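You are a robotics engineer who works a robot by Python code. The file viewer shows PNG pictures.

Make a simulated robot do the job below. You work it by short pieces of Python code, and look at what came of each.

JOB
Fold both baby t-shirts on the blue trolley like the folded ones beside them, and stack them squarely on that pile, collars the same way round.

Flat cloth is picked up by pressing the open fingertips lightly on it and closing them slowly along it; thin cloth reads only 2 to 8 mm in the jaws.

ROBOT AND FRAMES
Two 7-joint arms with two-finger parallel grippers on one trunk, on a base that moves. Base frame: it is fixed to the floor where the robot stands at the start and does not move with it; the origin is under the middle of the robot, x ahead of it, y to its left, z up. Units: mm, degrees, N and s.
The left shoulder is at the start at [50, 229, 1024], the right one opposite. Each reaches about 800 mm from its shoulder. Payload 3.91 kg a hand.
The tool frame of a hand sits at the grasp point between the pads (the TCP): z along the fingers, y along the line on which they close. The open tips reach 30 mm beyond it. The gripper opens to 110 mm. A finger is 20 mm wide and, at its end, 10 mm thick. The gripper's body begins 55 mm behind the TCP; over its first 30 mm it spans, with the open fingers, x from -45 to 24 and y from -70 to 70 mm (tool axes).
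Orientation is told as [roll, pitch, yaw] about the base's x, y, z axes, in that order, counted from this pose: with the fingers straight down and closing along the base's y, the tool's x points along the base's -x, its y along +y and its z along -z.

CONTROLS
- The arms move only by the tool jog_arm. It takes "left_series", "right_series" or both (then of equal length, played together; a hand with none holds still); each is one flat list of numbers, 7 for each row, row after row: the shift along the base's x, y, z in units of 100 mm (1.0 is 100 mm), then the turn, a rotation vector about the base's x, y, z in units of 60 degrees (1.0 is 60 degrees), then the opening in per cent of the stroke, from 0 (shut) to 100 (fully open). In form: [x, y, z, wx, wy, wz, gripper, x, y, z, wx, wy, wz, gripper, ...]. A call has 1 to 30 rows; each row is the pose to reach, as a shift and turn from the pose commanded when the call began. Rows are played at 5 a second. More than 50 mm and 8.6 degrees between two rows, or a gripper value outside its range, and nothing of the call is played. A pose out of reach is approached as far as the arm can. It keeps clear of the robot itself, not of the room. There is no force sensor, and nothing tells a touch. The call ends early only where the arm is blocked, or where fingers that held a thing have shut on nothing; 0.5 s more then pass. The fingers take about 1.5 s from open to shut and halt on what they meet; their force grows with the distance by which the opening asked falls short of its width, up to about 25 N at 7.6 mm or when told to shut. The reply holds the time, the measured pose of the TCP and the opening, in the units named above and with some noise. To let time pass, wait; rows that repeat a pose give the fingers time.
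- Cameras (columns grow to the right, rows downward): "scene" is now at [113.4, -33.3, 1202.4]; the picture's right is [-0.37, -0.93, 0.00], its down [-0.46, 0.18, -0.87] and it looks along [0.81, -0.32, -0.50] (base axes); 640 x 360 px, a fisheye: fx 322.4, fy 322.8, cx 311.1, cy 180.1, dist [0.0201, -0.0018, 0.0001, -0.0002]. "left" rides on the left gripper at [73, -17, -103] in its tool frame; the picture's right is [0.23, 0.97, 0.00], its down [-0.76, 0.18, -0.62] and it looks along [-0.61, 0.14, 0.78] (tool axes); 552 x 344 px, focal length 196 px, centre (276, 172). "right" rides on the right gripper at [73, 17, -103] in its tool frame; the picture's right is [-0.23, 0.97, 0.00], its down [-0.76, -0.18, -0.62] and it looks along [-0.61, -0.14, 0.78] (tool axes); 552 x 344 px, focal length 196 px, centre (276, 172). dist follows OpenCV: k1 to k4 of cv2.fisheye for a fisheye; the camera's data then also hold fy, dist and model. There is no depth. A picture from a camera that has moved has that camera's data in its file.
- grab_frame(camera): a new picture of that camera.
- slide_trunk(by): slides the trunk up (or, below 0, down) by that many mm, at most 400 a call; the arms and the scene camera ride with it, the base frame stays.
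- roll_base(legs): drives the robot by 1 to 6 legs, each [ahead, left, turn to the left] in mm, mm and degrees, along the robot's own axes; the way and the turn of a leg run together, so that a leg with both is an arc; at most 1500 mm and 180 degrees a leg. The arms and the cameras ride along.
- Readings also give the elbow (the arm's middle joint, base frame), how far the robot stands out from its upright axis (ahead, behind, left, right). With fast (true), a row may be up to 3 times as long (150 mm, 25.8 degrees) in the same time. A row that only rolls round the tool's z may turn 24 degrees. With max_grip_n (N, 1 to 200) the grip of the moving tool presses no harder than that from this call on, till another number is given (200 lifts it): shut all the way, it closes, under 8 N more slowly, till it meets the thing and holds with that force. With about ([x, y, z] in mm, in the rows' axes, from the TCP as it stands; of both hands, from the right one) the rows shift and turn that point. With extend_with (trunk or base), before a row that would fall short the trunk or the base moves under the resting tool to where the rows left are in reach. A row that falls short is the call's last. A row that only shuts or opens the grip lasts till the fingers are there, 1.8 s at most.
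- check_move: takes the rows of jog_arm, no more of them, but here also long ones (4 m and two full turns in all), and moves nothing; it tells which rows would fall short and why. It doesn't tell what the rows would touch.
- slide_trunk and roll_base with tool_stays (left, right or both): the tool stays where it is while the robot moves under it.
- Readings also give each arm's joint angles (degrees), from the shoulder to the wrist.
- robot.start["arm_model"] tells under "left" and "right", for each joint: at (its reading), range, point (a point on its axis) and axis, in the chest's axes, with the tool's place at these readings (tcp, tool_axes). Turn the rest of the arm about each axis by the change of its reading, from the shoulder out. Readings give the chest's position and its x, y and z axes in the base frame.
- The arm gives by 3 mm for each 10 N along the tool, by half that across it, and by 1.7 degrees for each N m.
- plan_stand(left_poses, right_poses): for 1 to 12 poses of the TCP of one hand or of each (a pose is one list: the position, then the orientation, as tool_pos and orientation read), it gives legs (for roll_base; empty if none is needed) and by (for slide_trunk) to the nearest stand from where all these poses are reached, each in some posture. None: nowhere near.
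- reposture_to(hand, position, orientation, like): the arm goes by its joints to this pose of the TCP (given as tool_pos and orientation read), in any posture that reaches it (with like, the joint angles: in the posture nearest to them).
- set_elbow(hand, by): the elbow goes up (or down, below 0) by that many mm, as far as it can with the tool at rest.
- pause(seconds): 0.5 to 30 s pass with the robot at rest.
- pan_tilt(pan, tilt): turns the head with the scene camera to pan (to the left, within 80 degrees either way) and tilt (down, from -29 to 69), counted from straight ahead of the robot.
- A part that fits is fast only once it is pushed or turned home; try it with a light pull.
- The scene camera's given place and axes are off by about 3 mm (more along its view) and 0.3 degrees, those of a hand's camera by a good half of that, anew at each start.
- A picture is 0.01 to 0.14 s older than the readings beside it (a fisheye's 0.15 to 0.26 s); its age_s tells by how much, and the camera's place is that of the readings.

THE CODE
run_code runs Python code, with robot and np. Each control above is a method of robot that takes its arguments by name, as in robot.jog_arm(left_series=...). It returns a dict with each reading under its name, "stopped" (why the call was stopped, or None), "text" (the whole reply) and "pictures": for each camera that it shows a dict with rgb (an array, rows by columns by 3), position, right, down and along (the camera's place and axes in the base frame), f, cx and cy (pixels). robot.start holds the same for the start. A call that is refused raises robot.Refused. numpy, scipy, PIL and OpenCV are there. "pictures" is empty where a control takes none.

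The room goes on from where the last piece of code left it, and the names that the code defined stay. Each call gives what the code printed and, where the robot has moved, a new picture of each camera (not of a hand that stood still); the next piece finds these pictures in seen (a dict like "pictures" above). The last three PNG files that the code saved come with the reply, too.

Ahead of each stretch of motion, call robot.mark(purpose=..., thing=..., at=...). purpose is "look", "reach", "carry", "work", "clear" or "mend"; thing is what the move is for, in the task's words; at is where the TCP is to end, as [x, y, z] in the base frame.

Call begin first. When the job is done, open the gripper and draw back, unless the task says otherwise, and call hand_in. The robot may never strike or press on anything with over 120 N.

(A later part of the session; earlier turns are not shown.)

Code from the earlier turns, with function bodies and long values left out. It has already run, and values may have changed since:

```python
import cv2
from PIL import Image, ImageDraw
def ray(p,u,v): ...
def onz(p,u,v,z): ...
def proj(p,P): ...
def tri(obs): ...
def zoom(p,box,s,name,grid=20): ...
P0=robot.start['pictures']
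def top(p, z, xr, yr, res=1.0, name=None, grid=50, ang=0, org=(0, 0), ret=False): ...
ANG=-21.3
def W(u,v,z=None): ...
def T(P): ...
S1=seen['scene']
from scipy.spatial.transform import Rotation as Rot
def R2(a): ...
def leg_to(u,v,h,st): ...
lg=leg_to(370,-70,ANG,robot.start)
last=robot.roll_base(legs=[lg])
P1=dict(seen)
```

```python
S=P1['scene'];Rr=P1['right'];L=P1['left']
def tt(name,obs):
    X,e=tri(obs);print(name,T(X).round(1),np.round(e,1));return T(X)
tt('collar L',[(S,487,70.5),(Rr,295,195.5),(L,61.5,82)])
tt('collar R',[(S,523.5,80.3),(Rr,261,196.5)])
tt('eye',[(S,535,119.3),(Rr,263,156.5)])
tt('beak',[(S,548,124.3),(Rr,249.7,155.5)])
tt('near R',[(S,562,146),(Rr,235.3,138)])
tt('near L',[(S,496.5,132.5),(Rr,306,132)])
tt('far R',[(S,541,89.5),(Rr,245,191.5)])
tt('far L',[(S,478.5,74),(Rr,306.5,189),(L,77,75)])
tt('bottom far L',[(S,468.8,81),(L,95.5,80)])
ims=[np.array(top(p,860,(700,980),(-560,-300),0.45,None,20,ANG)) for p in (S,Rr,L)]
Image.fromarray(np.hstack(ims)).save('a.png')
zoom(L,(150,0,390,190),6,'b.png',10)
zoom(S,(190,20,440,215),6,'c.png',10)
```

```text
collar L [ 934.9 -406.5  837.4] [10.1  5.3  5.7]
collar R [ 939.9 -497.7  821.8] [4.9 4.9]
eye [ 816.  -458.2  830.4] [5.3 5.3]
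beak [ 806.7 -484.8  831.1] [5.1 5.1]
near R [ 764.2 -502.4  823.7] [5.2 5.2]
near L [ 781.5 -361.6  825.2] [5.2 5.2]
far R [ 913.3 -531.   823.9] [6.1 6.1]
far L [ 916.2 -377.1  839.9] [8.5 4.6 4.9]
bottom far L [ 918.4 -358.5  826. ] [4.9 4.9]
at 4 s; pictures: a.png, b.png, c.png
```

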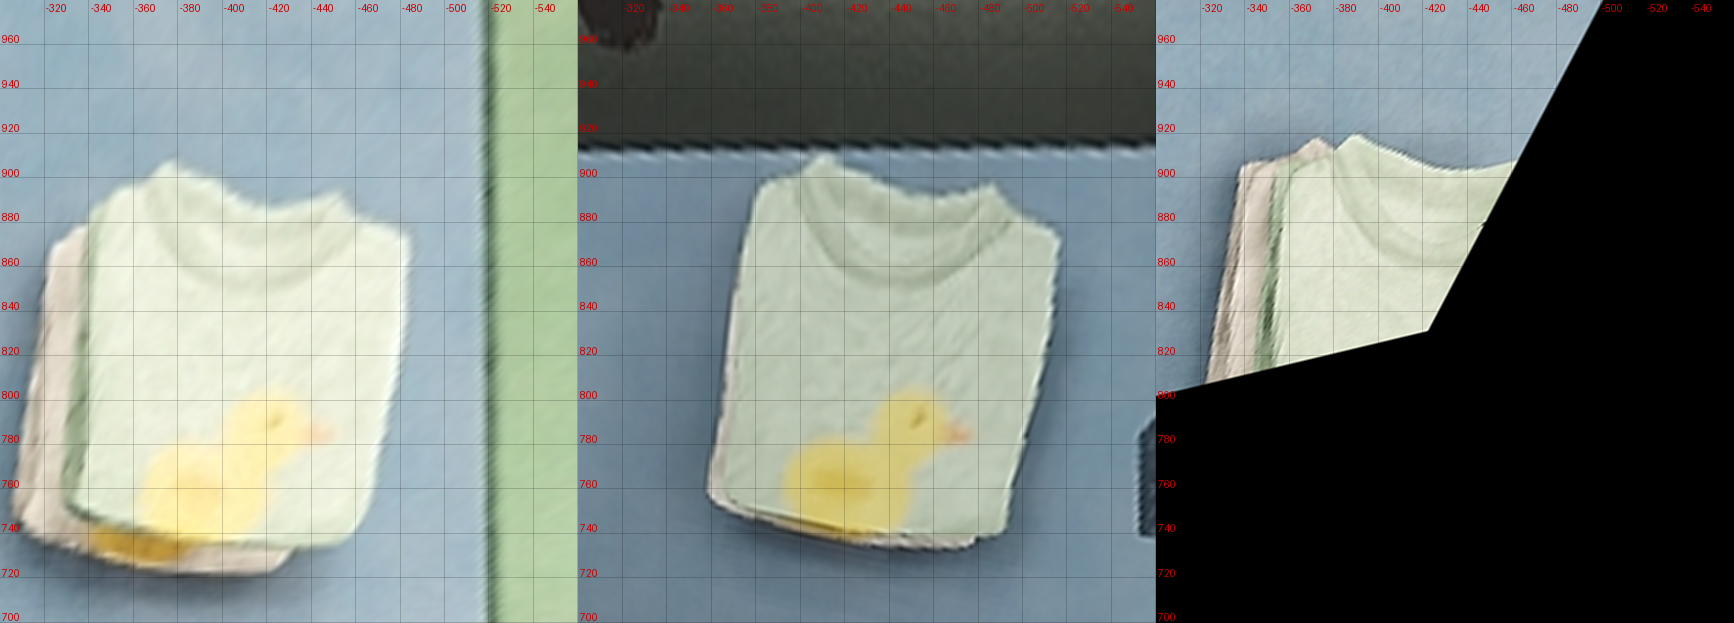

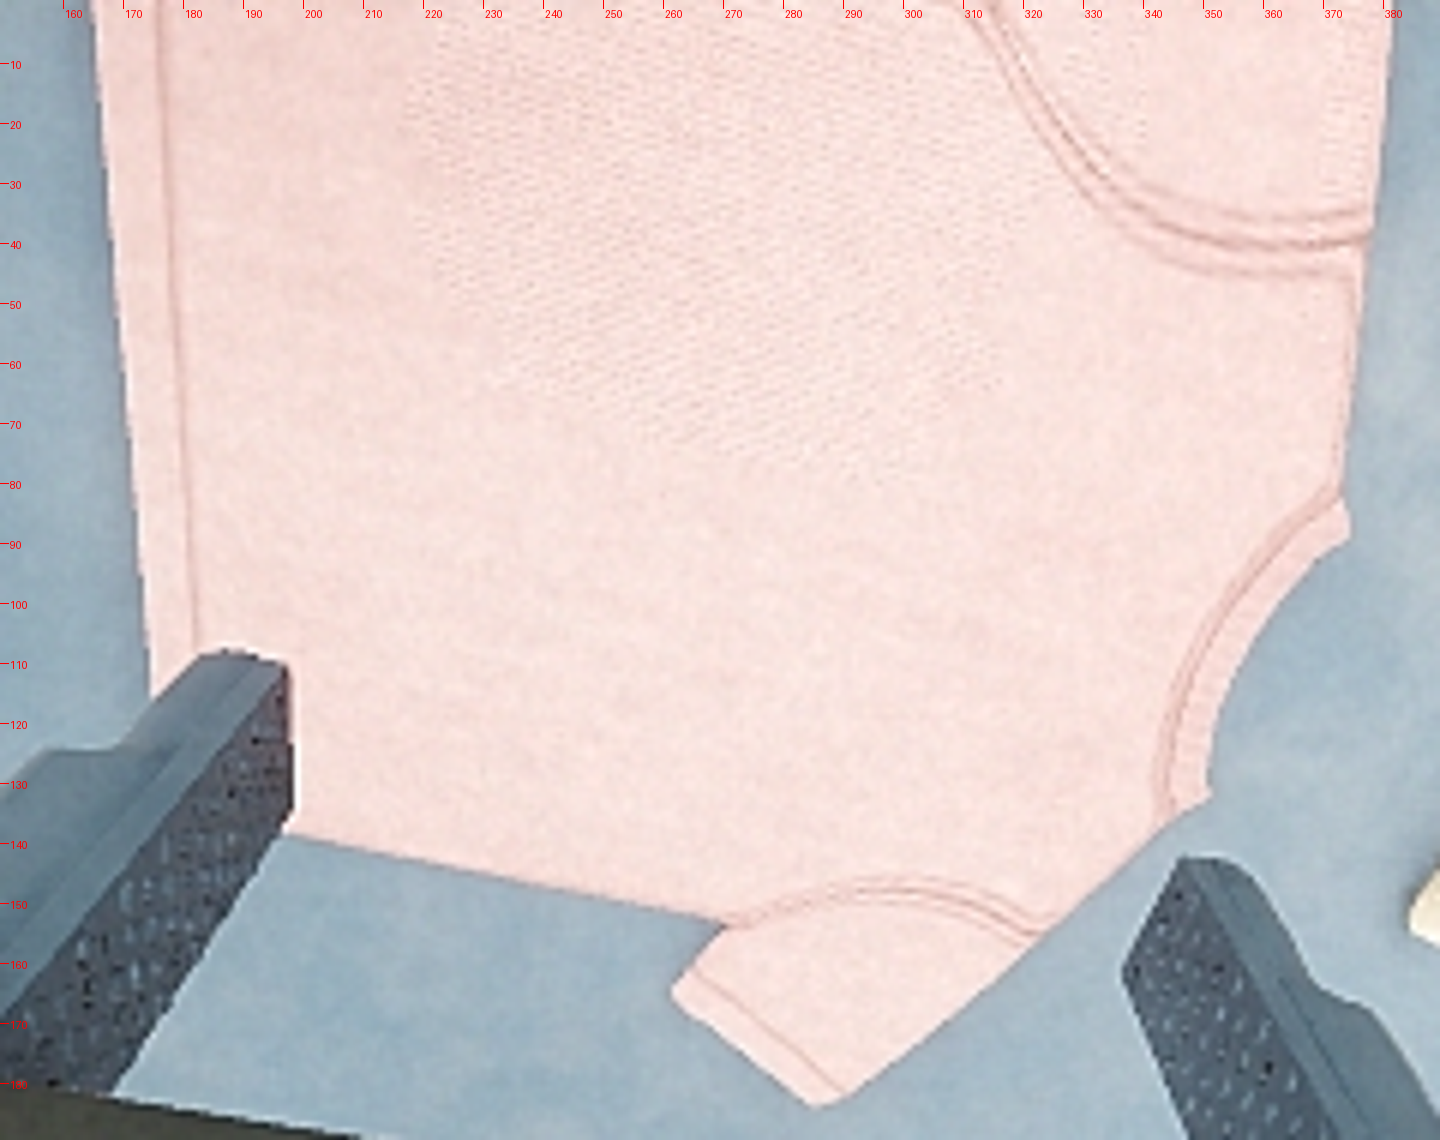

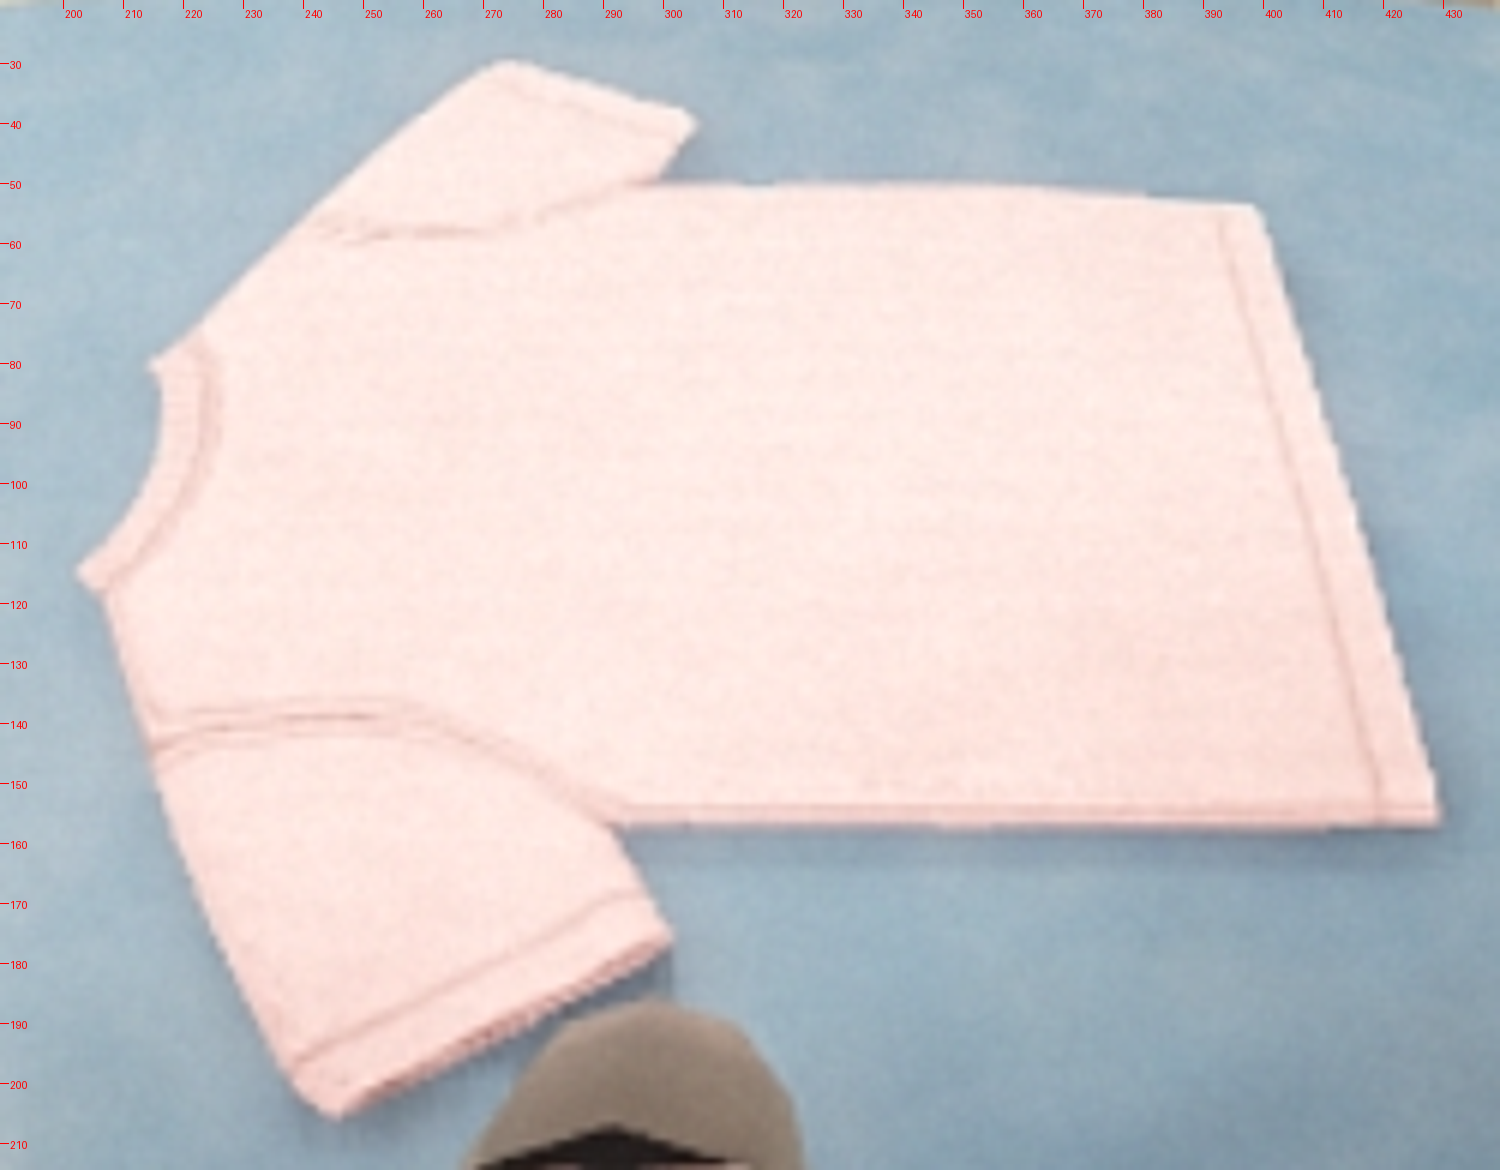

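```python
def grab(c,n=1):
    acc=None
    for i in range(n):
        r=robot.grab_frame(camera=c);p=dict(r['pictures'][c])
        acc=p['rgb'].astype(float) if acc is None else acc+p['rgb']
    p['rgb']=(acc/n).round().astype(np.uint8);return p
P2={c:grab(c,3) for c in('scene','left','right')}
for c in P2:
    print(c,P2[c]['position'],P1[c]['position'],P2[c]['along'],P1[c]['along'])
    a=cv2.cvtColor(P1[c]['rgb'],cv2.COLOR_RGB2GRAY)[:150].astype(np.float32);b=cv2.cvtColor(P2[c]['rgb'],cv2.COLOR_RGB2GRAY)[:150].astype(np.float32)
    print(cv2.phaseCorrelate(a,b))
ims=[np.array(top(P2[c],830,(560,1140),(-600,420),1.0,None,50,ANG)) for c in P2]
Image.fromarray(np.vstack(ims)).save('a.png')
```

```text
scene [ 408.  -230.8 1164.9] [ 408.  -230.8 1164.9] [ 0.522  -0.1965 -0.83  ] [ 0.522  -0.1965 -0.83  ]
((-0.0005374388028371868, 0.003338486719300704), 1.0025941177209219)
left [ 682.8 -364.  1177. ] [ 682.8 -364.  1177. ] [ 0.6164 -0.0856 -0.7827] [ 0.6164 -0.0856 -0.7827]
((-0.01444004522755904, 0.009101907196097159), 1.0015107346022571)
right [ 409.8 -570.4 1174.6] [ 409.8 -570.4 1174.6] [ 0.5182 -0.3469 -0.7819] [ 0.5182 -0.3469 -0.7819]
((-0.0007979639461836996, 0.005586202033143195), 0.9995107027336403)
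at 4 s; pictures: a.png
```

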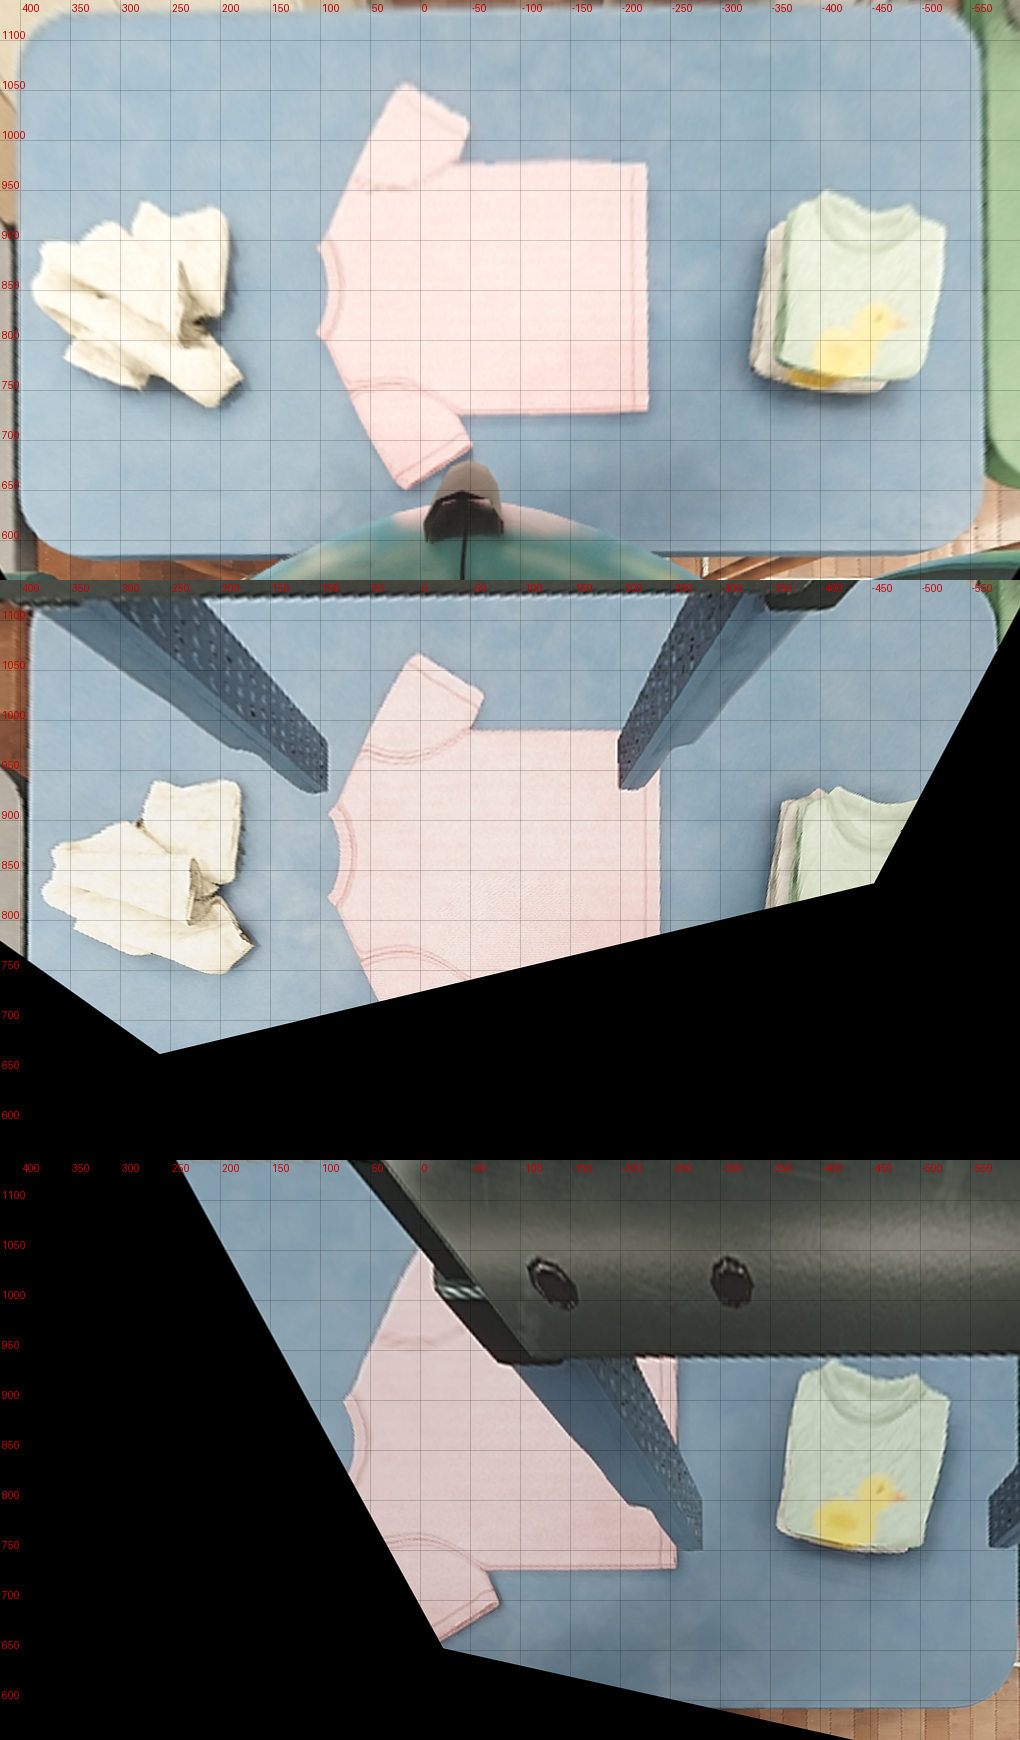

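```python
zoom(P2['right'],(350,0,552,200),6,'a.png',10)
zoom(P0['scene'],(255,125,425,220),9,'b.png',10)
zoom(P2['left'],(375,45,525,175),8,'c.png',10)
```

```text
at 4 s; pictures: a.png, b.png, c.png
```

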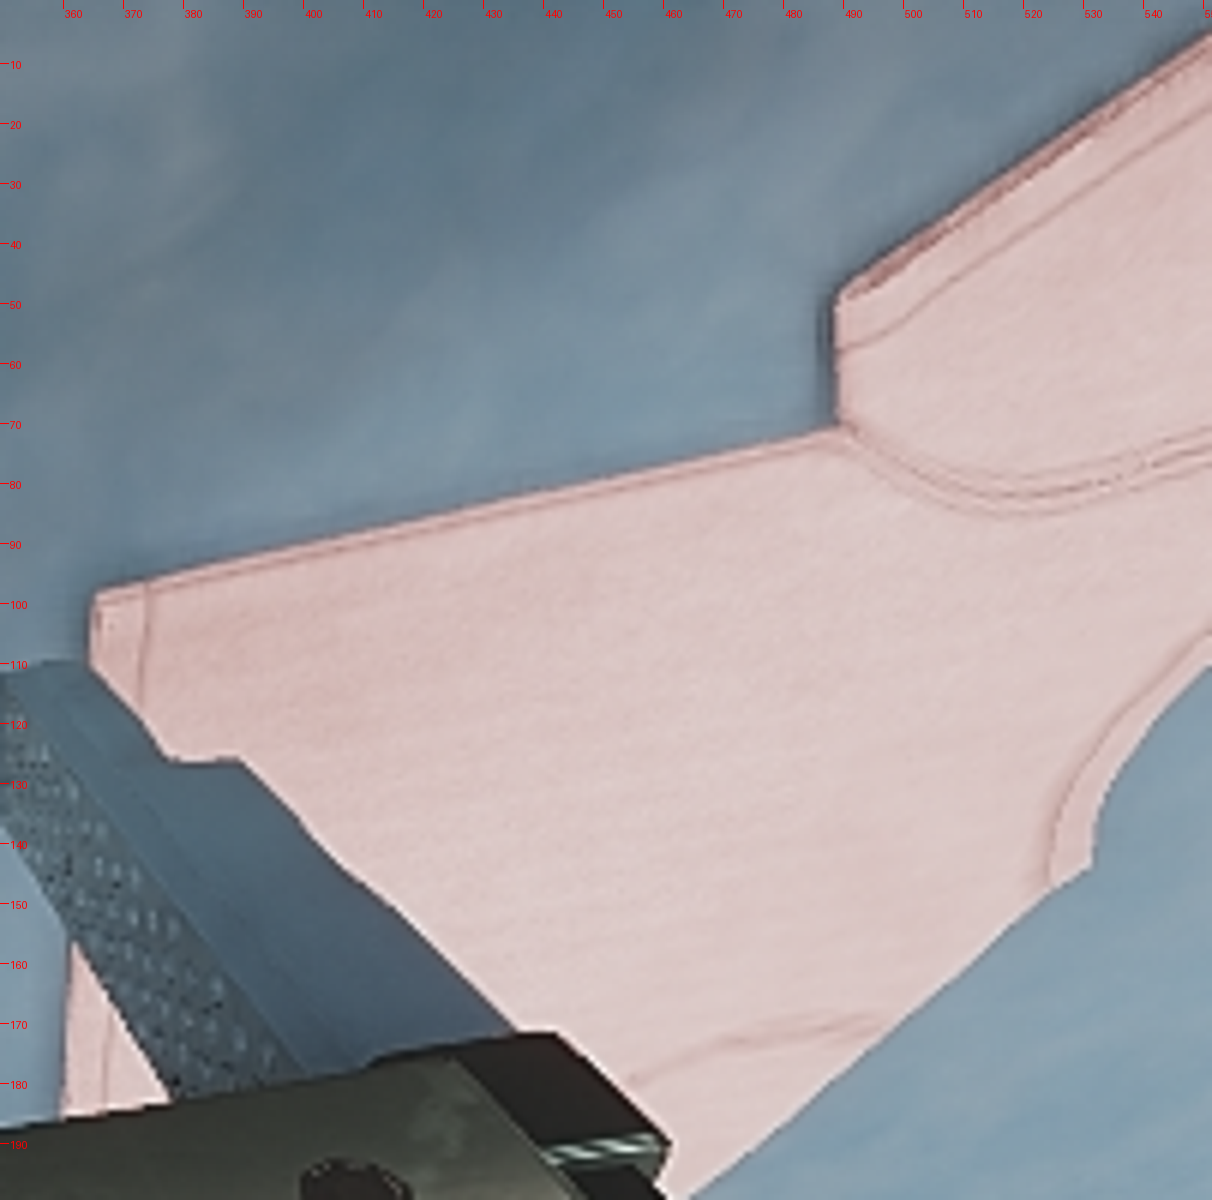

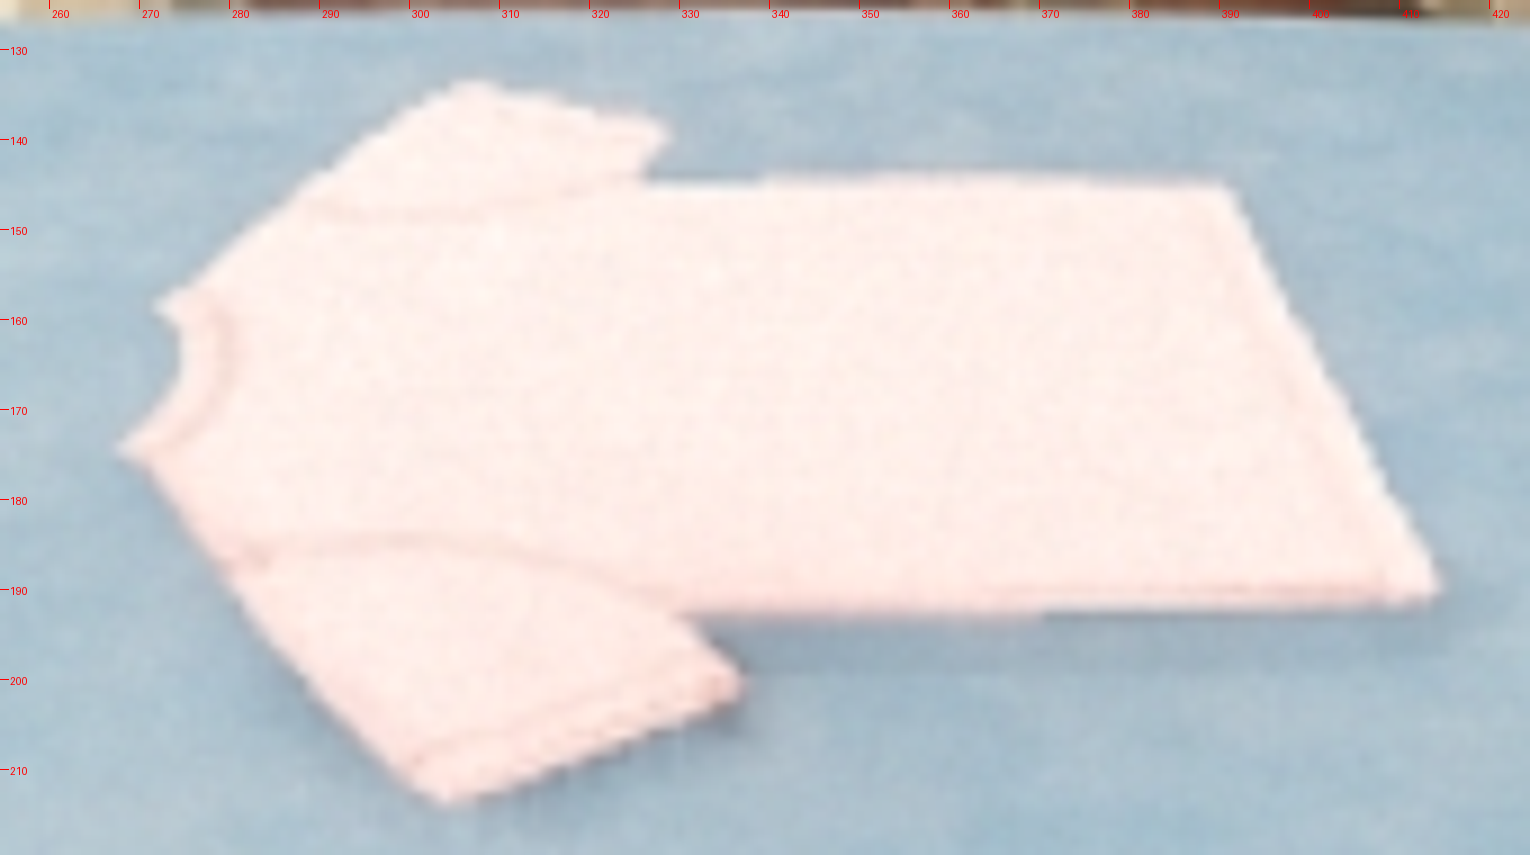

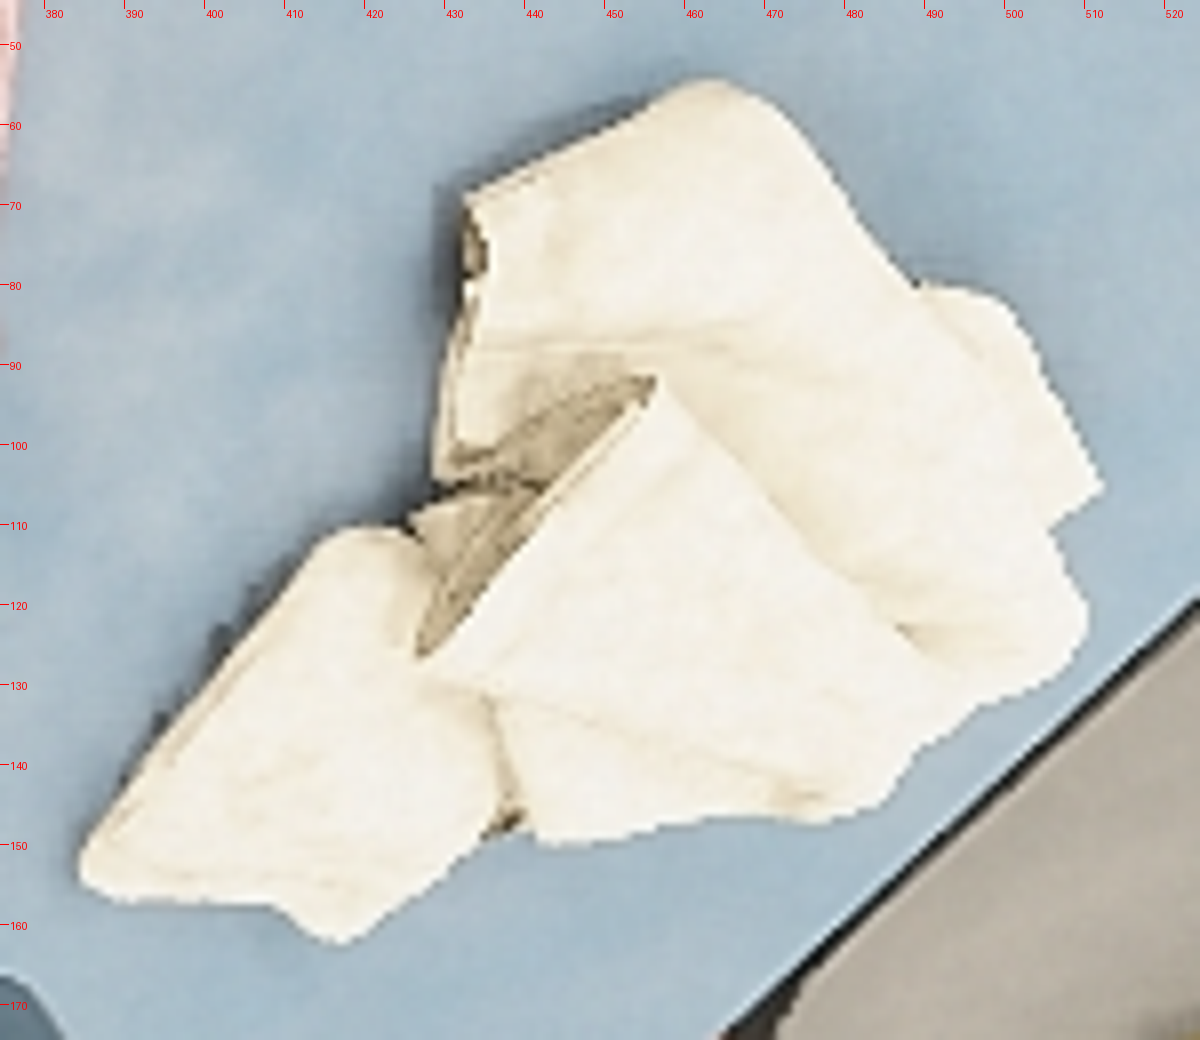

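```python
from scipy.optimize import least_squares
def zp(x,y,o,s): return (o[0]+x/s-.5,o[1]+y/s-.5)
views={'S0':('scene',P0['scene'],0),'L0':('left',P0['left'],0),'S1':('scene',P2['scene'],1),'L1':('left',P2['left'],1),'R1':('right',P2['right'],1)}
a=lambda x,y:zp(x,y,(255,125),9); b=lambda x,y:zp(x,y,(350,0),6)
OB={
'colN':{'S0':a(116,450),'S1':(202.2,114.7),'L1':(374.5,89.2)},
'colF':{'S0':a(152,305),'S1':(214.5,80.3),'L1':(351.7,132.3),'R1':b(1091,868)},
'slFt':{'S0':a(472,80),'S1':(274.2,29.5),'L1':(285.8,184)},
'slFl':{'S0':a(672,128),'S1':(305.8,39.8),'L1':(261.2,165)},
'apF':{'S0':a(638,180),'S1':(298.7,49.7),'L1':(270.2,154)},
'shN':{'S0':a(224,567),'S1':(214.8,144.5),'L1':(377.5,39.5)},
'apN':{'S0':a(692,615),'S1':(292,157.2),'L0':(116,134.5),'R1':b(836,425)},
'slNl':{'S0':a(748,688),'S1':(301.7,175.8),'L0':(109.3,116.8),'R1':b(836,295)},
'slNt':{'S0':a(445,806),'S1':(245.8,205.8),'L0':(154,118)},
'hemN':{'S0':a(1443,598),'S1':(429.5,157),'R1':b(95,592)},
'hemF':{'S0':a(1228,184),'S1':(398.8,53.7),'L0':(6.5,173.5)},
'p_colL':{'S1':(487,70.5),'R1':(295,195.5),'L1':(61.5,82)},
'p_colR':{'S1':(523.5,80.3),'R1':(261,196.5)},
'p_eye':{'S1':(535,119.3),'R1':(263,156.5)},
'p_beak':{'S1':(548,124.3),'R1':(249.7,155.5)},
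'p_nR':{'S1':(562,146),'R1':(235.3,138)},
'p_fR':{'S1':(541,89.5),'R1':(245,191.5)},
'p_fL':{'S1':(478.5,74),'R1':(306.5,189),'L1':(77,75)},
'p_b':{'S1':(468.8,81),'L1':(95.5,80)},
}
def corr(p,c):
    q=dict(p);M=np.stack([p['right'],p['down'],p['along']],1).astype(float)
    q['position']=np.array(p['position'])+M@c[:3]
    M=M@Rot.from_rotvec(np.radians(c[3:6])).as_matrix()
    q['right'],q['down'],q['along']=M.T;return q
def basec(p,c):
    q=dict(p);Rz=Rot.from_euler('z',c[2],degrees=True).as_matrix();o=np.array([313,-196,0])
    q['position']=Rz@(p['position']-o)+o+[c[0],c[1],0]
    for k in('right','down','along'):q[k]=Rz@p[k]
    return q
names=list(OB)
def fit(sb,ss):
    X0=np.array([onz(views['S1'][1],*OB[n]['S1'],815) for n in names]).ravel()
    def f(x):
        cc={'scene':x[0:6],'left':x[6:12],'right':x[12:18]};bc=x[18:21];zt=x[21];X=x[22:].reshape(-1,3)
        V={}
        for k,(c,p,i) in views.items():
            q=corr(p,cc[c]); V[k]=basec(q,bc) if i==0 else q
        r=[]
        for n,Xn in zip(names,X):
            for k,uv in OB[n].items(): r+=list((proj(V[k],Xn)-uv)/0.6)
            if not n.startswith('p_'): r.append((Xn[2]-zt)/2)
        r+=list(x[0:3]/ss)+list(x[3:6]/0.3*3/ss)+list(x[6:9]/3)+list(x[9:12]/.3)+list(x[12:15]/3)+list(x[15:18]/.3)+list(bc/np.array([sb,sb,sb/10]))
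        return np.array(r)
    o=least_squares(f,np.r_[np.zeros(21),815,X0]);x=o.x
    print('cost',o.cost,'scene',x[:6].round(2),'left',x[6:12].round(2),'right',x[12:18].round(2),'base',x[18:21].round(2),'z',x[21])
    return x
for sb,ss in((.3,3),(10,3),(.3,8),(10,8)): x=fit(sb,ss)
for n,X in zip(names,x[22:].reshape(-1,3)): print(n,T(X).round(1))
```

```text
cost 21.696576184366382 scene [ 4.88  3.75 -3.12 -0.23 -0.04  0.27] left [ 1.41  3.8   4.33 -0.16  0.38  0.01] right [ 2.33 -0.04  2.58  0.01 -0.01 -0.14] base [0.07 0.03 0.01] z 802.2565431962205
cost 19.96573467235363 scene [ 4.76  2.53 -3.5  -0.32  0.12  0.29] left [ 1.49  2.24  2.46 -0.02  0.25  0.1 ] right [ 3.53 -0.63  2.1   0.08  0.02 -0.11] base [ 3.64 -2.59  0.17] z 805.9802325388938
cost 17.893804648715193 scene [ 7.63  5.32 -3.47 -0.17 -0.09  0.28] left [ 0.09  2.61  3.91 -0.09  0.33  0.03] right [ 0.74 -0.8   2.35  0.03 -0.06 -0.14] base [ 0.04 -0.03  0.  ] z 802.2960440820167
cost 15.782704107245761 scene [ 9.91  1.87 -4.27 -0.36 -0.18  0.39] left [-0.03  1.09  1.77  0.06  0.24  0.15] right [ 2.56 -1.18  1.86  0.12  0.04 -0.02] base [ 5.39 -4.89  0.09] z 808.9486001327077
colN [828.2 107.9 806.9]
colF [916.2 106.1 808.3]
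slFt [1084.6   10.3  810.6]
slFl [1040.7  -59.4  810. ]
apF [1006.5  -45.8  808.1]
shN [760.5  71.6 809.1]
apN [737.  -45.7 808.6]
slNl [702.5 -60.2 810.1]
slNt [657.9  11.5 808.2]
hemN [ 739.2 -245.9  808.8]
hemF [ 998.8 -245.2  809.8]
p_colL [ 932.1 -407.9  835.5]
p_colR [ 919.  -490.5  833.8]
p_eye [ 802.2 -453.9  840.6]
p_beak [ 793.2 -479.5  841. ]
p_nR [ 753.  -497.2  832.8]
p_fR [ 894.  -522.6  835.5]
p_fL [ 914.  -378.7  837.5]
p_b [ 927.1 -374.1  808.9]
at 4 s; pictures: none, as the robot has not moved
```

```python
xcal=fit(3,8)
CC={'scene':xcal[0:6],'left':np.zeros(6),'right':np.zeros(6)}
for n,X in zip(names,xcal[22:].reshape(-1,3)): print(n,T(X).round(1))
R0=np.diag([-1.,1,-1])
def rpy2R(o): return Rot.from_euler('xyz',o,degrees=True).as_matrix()@R0
def R2rpy(R): return Rot.from_matrix(R@R0.T).as_euler('xyz',degrees=True)
RT=Rot.from_euler('z',ANG,degrees=True).as_matrix()
def ori(yaw,lean=0,ldir=180):
    # yaw in table frame; hand body leans by `lean` toward table direction ldir (0=+u,90=+v)
    ax=np.array([-np.sin(np.radians(ldir)),np.cos(np.radians(ldir)),0])
    return RT@Rot.from_rotvec(ax*np.radians(lean)).as_matrix()@Rot.from_euler('z',yaw,degrees=True).as_matrix()@R0
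def pose(u,v,z,R,g):
    # (u,v,z) is the point between the finger TIPS
    return (W(u,v,z)-30*R[:,2],R,g)
CMD={}
def sync(st,hands=('left','right')):
    for h in hands:
        g=CMD[h][2] if h in CMD else st[h+'_grip_width']
        CMD[h]=(np.array(st[h+'_tool_pos']),rpy2R(st[h+'_orientation']),g)
sync(last)
def tip(st,h):
    R=rpy2R(st[h+'_orientation']);return T(np.array(st[h+'_tool_pos'])+30*R[:,2])
def ctip(h): return T(CMD[h][0]+30*CMD[h][1][:,2])
def interp(a,b,t):
    rv=Rot.from_matrix(b[1]@a[1].T).as_rotvec();R=Rot.from_rotvec(rv*t).as_matrix()@a[1]
    ta=a[0]+30*a[1][:,2];tb=b[0]+30*b[1][:,2]
    return (ta+(tb-ta)*t-30*R[:,2],R,a[2]+(b[2]-a[2])*t)
def need(a,b,ms,ma):
    return max(np.linalg.norm(b[0]-a[0])/ms,np.degrees(Rot.from_matrix(b[1]@a[1].T).magnitude())/ma,1e-6)
def expand(wps,ms=40,ma=8,start=None):
    hs=list(wps);cur=dict(start or {h:CMD[h] for h in hs});out={h:[] for h in hs}
    for i in range(len(wps[hs[0]])):
        m=ms[i] if isinstance(ms,(list,tuple)) else ms
        n=int(np.ceil(max(need(cur[h],wps[h][i],m,ma) for h in hs)-1e-9));n=max(n,1)
        for h in hs:
            out[h]+=[interp(cur[h],wps[h][i],(k+1)/n) for k in range(n)];cur[h]=wps[h][i]
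    return out
def rows(h,ps):
    c=CMD[h];o=[];prev=np.zeros(3)
    for p in ps:
        rv=Rot.from_matrix(p[1]@c[1].T).as_rotvec();n=np.linalg.norm(rv)
        if n>1e-6:
            alt=rv*(1-2*np.pi/n)
            if np.linalg.norm(alt-prev)<np.linalg.norm(rv-prev): rv=alt
        prev=rv
        o+=list((p[0]-c[0])/100)+list(np.degrees(rv)/60)+[min(100,max(0,p[2]/1.1))]
    return [float(x) for x in o]
def check(wps):
    r=robot.check_move(**{h+'_series':rows(h,wps[h]) for h in wps});return r['text']
def report(st):
    for h in('left','right'):
        print(h,'tip',tip(st,h).round(1),'cmd',ctip(h).round(1),'grip',st[h+'_grip_width'],'q',st[h+'_joint angles'],'elb',T(np.array(st[h+'_elbow'])).round())
    print('t',st['t'],'stopped',st['stopped'],'base',T(np.array(st['robot x, y, heading'][:2])).round(1),st['robot x, y, heading'][2]-ANG,'chest z',st['chest position'][2])
def play(ex,quiet=False,**kw):
    global last
    hs=list(ex);n=len(ex[hs[0]])
    for i in range(0,n,30):
        last=robot.jog_arm(**{h+'_series':rows(h,ex[h][i:i+30]) for h in hs},**kw)
        for h in hs: CMD[h]=ex[h][min(i+29,n-1)]
        if last['stopped']:
            print('STOPPED',last['text']);sync(last,hs);break
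    if not quiet: report(last)
    return last
def go(wps,ms=40,ma=8,**kw): return play(expand(wps,ms,ma),**kw)
# forward kinematics
AM=robot.start['arm_model']
def fk(h,q):
    m=AM[h];M=np.eye(4);pts=[]
    for i in range(7):
        ax=np.array(m['axis'][i]);ax=ax/np.linalg.norm(ax);p=np.array(m['point'][i]);pts.append((M@np.r_[p,1])[:3])
        R=Rot.from_rotvec(ax*np.radians(q[i]-m['at'][i])).as_matrix();A=np.eye(4);A[:3,:3]=R;A[:3,3]=p-R@p;M=M@A
    return (M@np.r_[m['tcp'],1])[:3],M[:3,:3]@np.array(m['tool_axes']).T,pts
for h in('left','right'):
    q=np.array(AM[h]['at']);
    for j4 in(2,15,30):
        q[3]=j4;p,R,pts=fk(h,q);print(h,j4,np.linalg.norm(pts[5]-pts[1]))
for yl in(-90,-122,-60):
    print('L',yl,check({'left':[pose(760,-10,950,ori(yl/2),35),pose(680,-15,805,ori(yl),35),pose(800,-15,920,ori(yl),0),pose(915,-15,820,ori(yl),0)]}))
for yl in(58,90):
    print('L',yl,check({'left':[pose(760,-10,950,ori(yl/2),35),pose(680,-15,805,ori(yl),35),pose(800,-15,920,ori(yl),0),pose(915,-15,820,ori(yl),0)]}))
for yr in(90,-90):
    print('R',yr,check({'right':[pose(720,-300,950,ori(yr/2),35),pose(740,-230,805,ori(yr),35),pose(800,-230,860,ori(yr),0),pose(850,-230,820,ori(yr),0)]}))
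```

```text
cost 16.963427882338866 scene [ 8.35  3.87 -3.77 -0.25 -0.09  0.32] left [ 0.04  1.95  2.96 -0.03  0.28  0.08] right [ 1.52 -0.95  2.16  0.07 -0.02 -0.09] base [ 2.29 -2.11  0.07] z 805.0485105060593
colN [830.3 110.4 802.9]
colF [919.2 108.7 804.3]
slFt [1089.6   12.1  806.9]
slFl [1045.4  -58.2  806.2]
apF [1010.7  -44.6  804.3]
shN [762.1  73.7 805.1]
apN [738.5 -44.5 804.7]
slNl [703.7 -59.2 806.2]
slNt [658.7  13.2 804. ]
hemN [ 740.9 -246.4  805. ]
hemF [1003.6 -246.   805.9]
p_colL [ 935.7 -409.8  832.5]
p_colR [ 922.4 -493.1  831. ]
p_eye [ 804.6 -456.2  837.6]
p_beak [ 795.5 -482.1  838. ]
p_nR [ 755.  -500.   829.6]
p_fR [ 897.2 -525.5  832.8]
p_fL [ 917.4 -380.3  834.5]
p_b [ 930.7 -375.8  805.6]
left 2 610.5060376772487
left 15 609.9157753395205
left 30 599.4993763679968
right 2 610.5691607060016
right 15 609.9726738825004
right 30 599.5481468215655
L -90 every row is in reach
L -122 every row is in reach
L -60 every row is in reach
L 58 every row is in reach
L 90 every row is in reach
R 90 right hand would fall short: row 2, 3, 4 (row 2: joint 1, 7 at its end (1 is at the shoulder); short by 108.0 mm and 31.0 degrees; another posture of the arm reaches the last pose; with extend_with the robot looks for a place from which the rows are in reach)
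R -90 every row is in reach
at 4 s; pictures: scene
```

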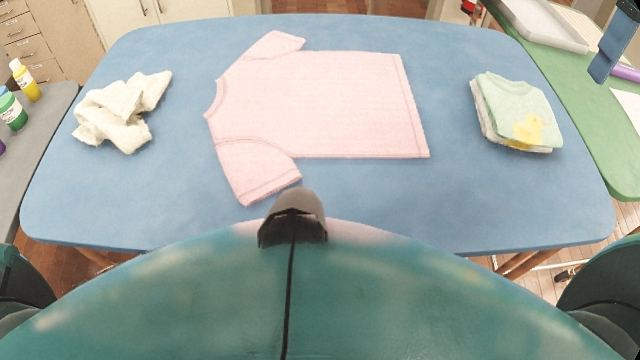

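```python
def chest(u,v,hd,z=1024.4):
    return W(u,v,z),Rot.from_euler('z',hd+ANG,degrees=True).as_matrix()
def curchest(st):
    return np.array(st['chest position']),Rot.from_euler('z',st['robot x, y, heading'][2],degrees=True).as_matrix()
def ik(h,ps,ch,q0,wmid=0.02):
    o,Rc=ch;pt=Rc.T@(ps[0]-o);Rt=Rc.T@ps[1];rg=np.array(AM[h]['range']);mid=rg.mean(1);hw=(rg[:,1]-rg[:,0])/2
    def f(q):
        p,R,pts=fk(h,q)
        return np.r_[(p-pt),Rot.from_matrix(R@Rt.T).as_rotvec()*200,((q-mid)/hw)**3*wmid*100,(q-q0)*0.004]
    s=least_squares(f,np.clip(q0,rg[:,0]+.1,rg[:,1]-.1),bounds=(rg[:,0],rg[:,1]),max_nfev=60)
    p,R,pts=fk(h,s.x)
    return s.x,np.linalg.norm(s.fun[:6]),T(o+Rc@pts[3])
ch=curchest(last)
seqR=[pose(735,-245,900,ori(90),35),pose(740,-230,803,ori(90),35),pose(850,-230,815,ori(90),35),pose(810,90,805,ori(0),35),pose(810,-240,815,ori(0),35),pose(810,-70,805,ori(0),35),pose(750,-490,850,ori(81),35)]
for q0 in ([8,122,22,116,133,-99,-56],[100,30,90,90,-128,-98,0],[100,30,90,90,52,98,0],[100,30,-90,90,128,-98,0],[100,30,-90,90,-52,98,0],[40,60,0,100,-90,90,0]):
    q=np.array(q0,float);print('seed',q0)
    for ps in seqR:
        q,e,el=ik('right',ps,ch,q);print('  ',q.round(),round(e,1),el.round())
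seqL=[pose(700,-10,900,ori(-120),35),pose(680,-10,803,ori(-120),35),pose(915,-10,815,ori(-90),35),pose(930,90,805,ori(-180),35),pose(930,-240,815,ori(-180),35),pose(930,-70,805,ori(-180),35),pose(770,-370,850,ori(-99),35)]
q=np.array(last['left_joint angles']);print('left')
for ps in seqL:
    q,e,el=ik('left',ps,ch,q);print('  ',q.round(),round(e,1),el.round())
```

```text
seed [8, 122, 22, 116, 133, -99, -56]
   [-43. 136.  54. 121. 119. -75. -27.] 0.0 [ 587. -498. 1189.]
   [-55. 141.  49. 122. 105. -63. -19.] 0.0 [ 632. -478. 1155.]
   [-64. 147.  56.  96. 111. -70. -36.] 0.1 [ 666. -448. 1131.]
   [-66. 147.  67. 117. 101. -41.  81.] 204.9 [ 669. -446. 1127.]
   [-59. 143.  52. 106. 110. -67.  58.] 0.0 [ 646. -466. 1147.]
   [-66. 147.  64. 112. 103. -57.  74.] 86.2 [ 669. -447. 1126.]
   [-16. 111.  10. 109. 107. -77. -59.] 0.0 [ 471. -584. 1130.]
seed [100, 30, 90, 90, -128, -98, 0]
   [154. -23. 147. 139. -99. -57. 172.] 127.5 [ 558. -183. 1277.]
   [135. -23. 147. 132. -90. -59. 172.] 117.2 [ 632. -182. 1218.]
   [130. -23. 147. 116. -84. -57. 172.] 135.9 [ 649. -182. 1196.]
   [ 109.  -23.  147.  144.  -59. -109.  172.] 460.1 [ 695. -182. 1101.]
   [170.  49. 147. 144. -43. -10. 172.] 222.7 [ 470. -538. 1213.]
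   [170. 147. 147. 144.  10. -68.  52.] 246.9 [ 389. -456.  760.]
   [132. -11. 127. 109.  52.  57.  28.] 0.0 [ 652. -250. 1222.]
seed [100, 30, 90, 90, 52, 98, 0]
   [150. -23. 147. 115.  51.  72.  39.] 88.6 [ 574. -183. 1267.]
   [134. -23. 147. 116.  66.  65.  28.] 100.3 [ 637. -182. 1212.]
   [123. -23. 147.  81.  52.  72.  59.] 65.2 [ 667. -182. 1169.]
   [ 86. -23. 147.   2.  60.  95. 172.] 196.7 [ 703. -181.  986.]
   [128. -23. 147.  94.  56.  69. 138.] 75.5 [ 654. -182. 1190.]
   [101. -23. 147.  32.  51.  99. 172.] 152.6 [ 703. -181. 1062.]
   [131. -12. 126. 109.  54.  59.  26.] 0.0 [ 656. -245. 1216.]
seed [100, 30, -90, 90, 128, -98, 0]
   [114.  51. -98. 121. 108. -91. -20.] 0.0 [ 615. -520. 1108.]
   [ 98.  48. -99. 122.  93. -84. -16.] 0.0 [ 639. -512. 1052.]
   [ 98.  39. -98.  96.  96. -86. -33.] 0.0 [ 672. -471. 1055.]
   [ 93. -15. -94.  59.  94. -88.  74.] 0.0 [ 710. -193. 1036.]
   [ 98.  44. -99. 106.  95. -86.  62.] 0.0 [ 653. -496. 1056.]
   [ 97.  15. -99.  92.  97. -83.  76.] 0.0 [ 720. -355. 1059.]
   [ 91.  84. -82. 109.  93. -98. -55.] 0.0 [ 474. -602. 1028.]
seed [100, 30, -90, 90, -52, 98, 0]
   [ 122.   49. -108.  121.  -69.   86.  158.] 0.0 [ 606. -516. 1134.]
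   [ 102.   48. -104.  122.  -86.   82.  164.] 0.0 [ 639. -510. 1065.]
   [ 102.   38. -104.   96.  -81.   82.  147.] 0.0 [ 671. -469. 1073.]
   [ 139.  -23. -147.  100.   44.   11.  172.] 114.4 [ 612. -163. 1226.]
   [ 123.   32. -147.   87.  -27.   59.  172.] 128.1 [ 652. -449. 1157.]
   [ 112.   11. -117.   92.  112.  -68.   72.] 0.1 [ 707. -332. 1130.]
   [ 92.  84. -84. 109.  93. -98. -55.] 0.0 [ 474. -602. 1028.]
seed [40, 60, 0, 100, -90, 90, 0]
   [ 121.   50. -106.  121.  -69.   87.  159.] 0.0 [ 608. -517. 1129.]
   [ 102.   48. -104.  122.  -86.   82.  164.] 0.0 [ 639. -510. 1065.]
   [ 102.   38. -104.   96.  -81.   82.  147.] 0.0 [ 671. -469. 1073.]
   [ 139.  -23. -147.  100.   44.   11.  172.] 114.4 [ 612. -163. 1226.]
   [ 123.   32. -147.   87.  -27.   59.  172.] 128.1 [ 652. -449. 1157.]
   [ 107.   13. -111.   92.  107.  -73.   74.] 0.3 [ 713. -342. 1107.]
   [ 92.  84. -83. 109.  93. -98. -55.] 0.0 [ 474. -602. 1028.]
left
   [114.  27. -96. 118. 111. -85. -32.] 0.0 [ 670.  289. 1138.]
   [ 101.   26. -101.  125.   95.  -80.  -24.] 0.0 [ 690.  286. 1075.]
   [ 95.  13. -96.  66.  96. -87. -38.] 0.0 [ 716.  215. 1047.]
   [  93.   25.  -95.   69.   94.  -87. -137.] 0.0 [ 697.  280. 1038.]
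   [  91.  -23.  -90.   29.   90.  -82. -128.] 41.9 [ 690.   26. 1029.]
   [  91.   -0.  -93.   50.   93.  -89. -130.] 0.0 [ 721.  146. 1031.]
   [ 97. -23. -90.  60.  96. -76. -17.] 75.5 [ 688.   26. 1056.]
at 4 s; pictures: none, as the robot has not moved
```

```python
pR=pose(738,-240,950,ori(90),110)
robot.mark(purpose="reach",thing="near hem corner of the pink t-shirt",at=[float(x) for x in pR[0]])
try:
    last=robot.reposture_to(hand='right',position=[float(x) for x in pR[0]],orientation=[float(x) for x in R2rpy(pR[1])],like=[120,55,-98,115,118,-95,-25])
    CMD['right']=pR;report(last)
except robot.Refused as e: print('refused',e)
```

```text
left tip [ 842.3  -74.1 1044. ] cmd [ 842.1  -73.8 1043.8] grip 110.0 q [127.7, 2.6, -105.5, 60.7, 129.1, -98.0, 55.3] elb [ 660.  159. 1210.]
right tip [ 738.1 -240.4  949.9] cmd [ 738. -240.  950.] grip 110.0 q [125.7, 47.2, -103.6, 115.9, 117.2, -91.7, -23.4] elb [ 604. -508. 1152.]
t 8.7 stopped None base [363.6 -69.5] 0.8000000000000007 chest z 1024.5
at 9 s; pictures: scene, right
```

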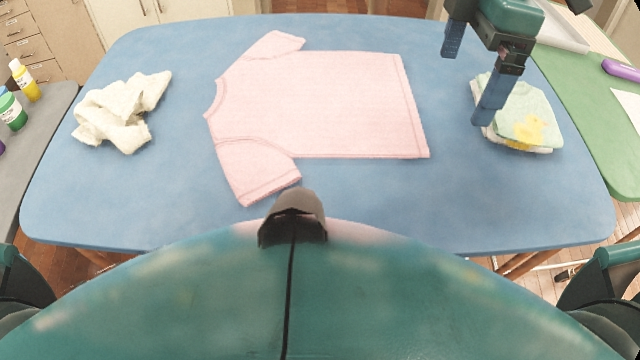

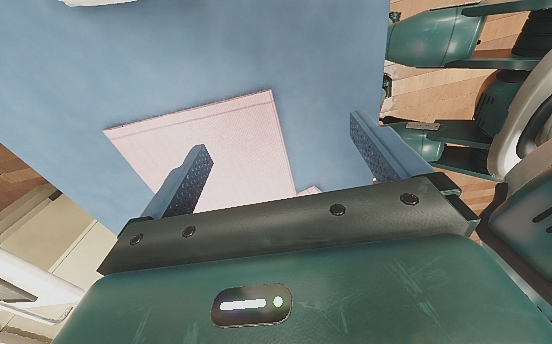

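```python
PR1=grab('right',2)
gL=np.array([676.7,-15.8])+11*np.array([.85,.528]); gR=np.array([740.9+11,-228])
robot.mark(purpose="reach",thing="near sleeve and hem corner of the pink t-shirt",at=[float(x) for x in W(*gL,880)])
w={'left':[pose(*gL,850,ori(-58),34)],'right':[pose(*gR,850,ori(90),34)]}
print(check(w))
go(w,ms=35,ma=7.5)
```

```text
every row is in reach
left tip [685.8 -10.1 850. ] cmd [686. -10. 850.] grip 33.6 q [116.6, 25.4, -106.8, 123.1, 107.9, -73.5, 32.6] elb [ 670.  280. 1149.]
right tip [ 752.1 -228.5  850.5] cmd [ 751.9 -228.   850. ] grip 34.2 q [114.5, 45.1, -109.7, 118.5, 104.5, -80.6, -20.3] elb [ 633. -500. 1115.]
t 10.7 stopped None base [363.6 -69.5] 0.8000000000000007 chest z 1024.9
at 11 s; pictures: scene, right, left
```

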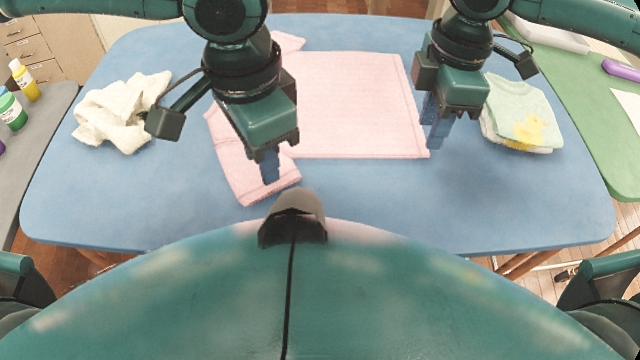

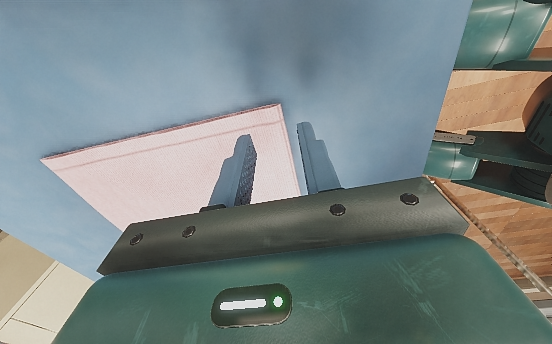

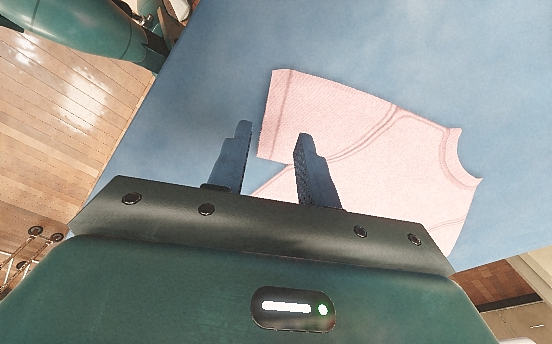

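```python
PR2=grab('right',2);PL2=grab('left',2)
zoom(PR2,(20,80,340,220),5,'a.png',10)
zoom(PL2,(210,55,500,215),5,'b.png',10)
zoom(PR1,(90,75,340,210),5,'c.png',10)
```

```text
at 11 s; pictures: a.png, b.png, c.png
```

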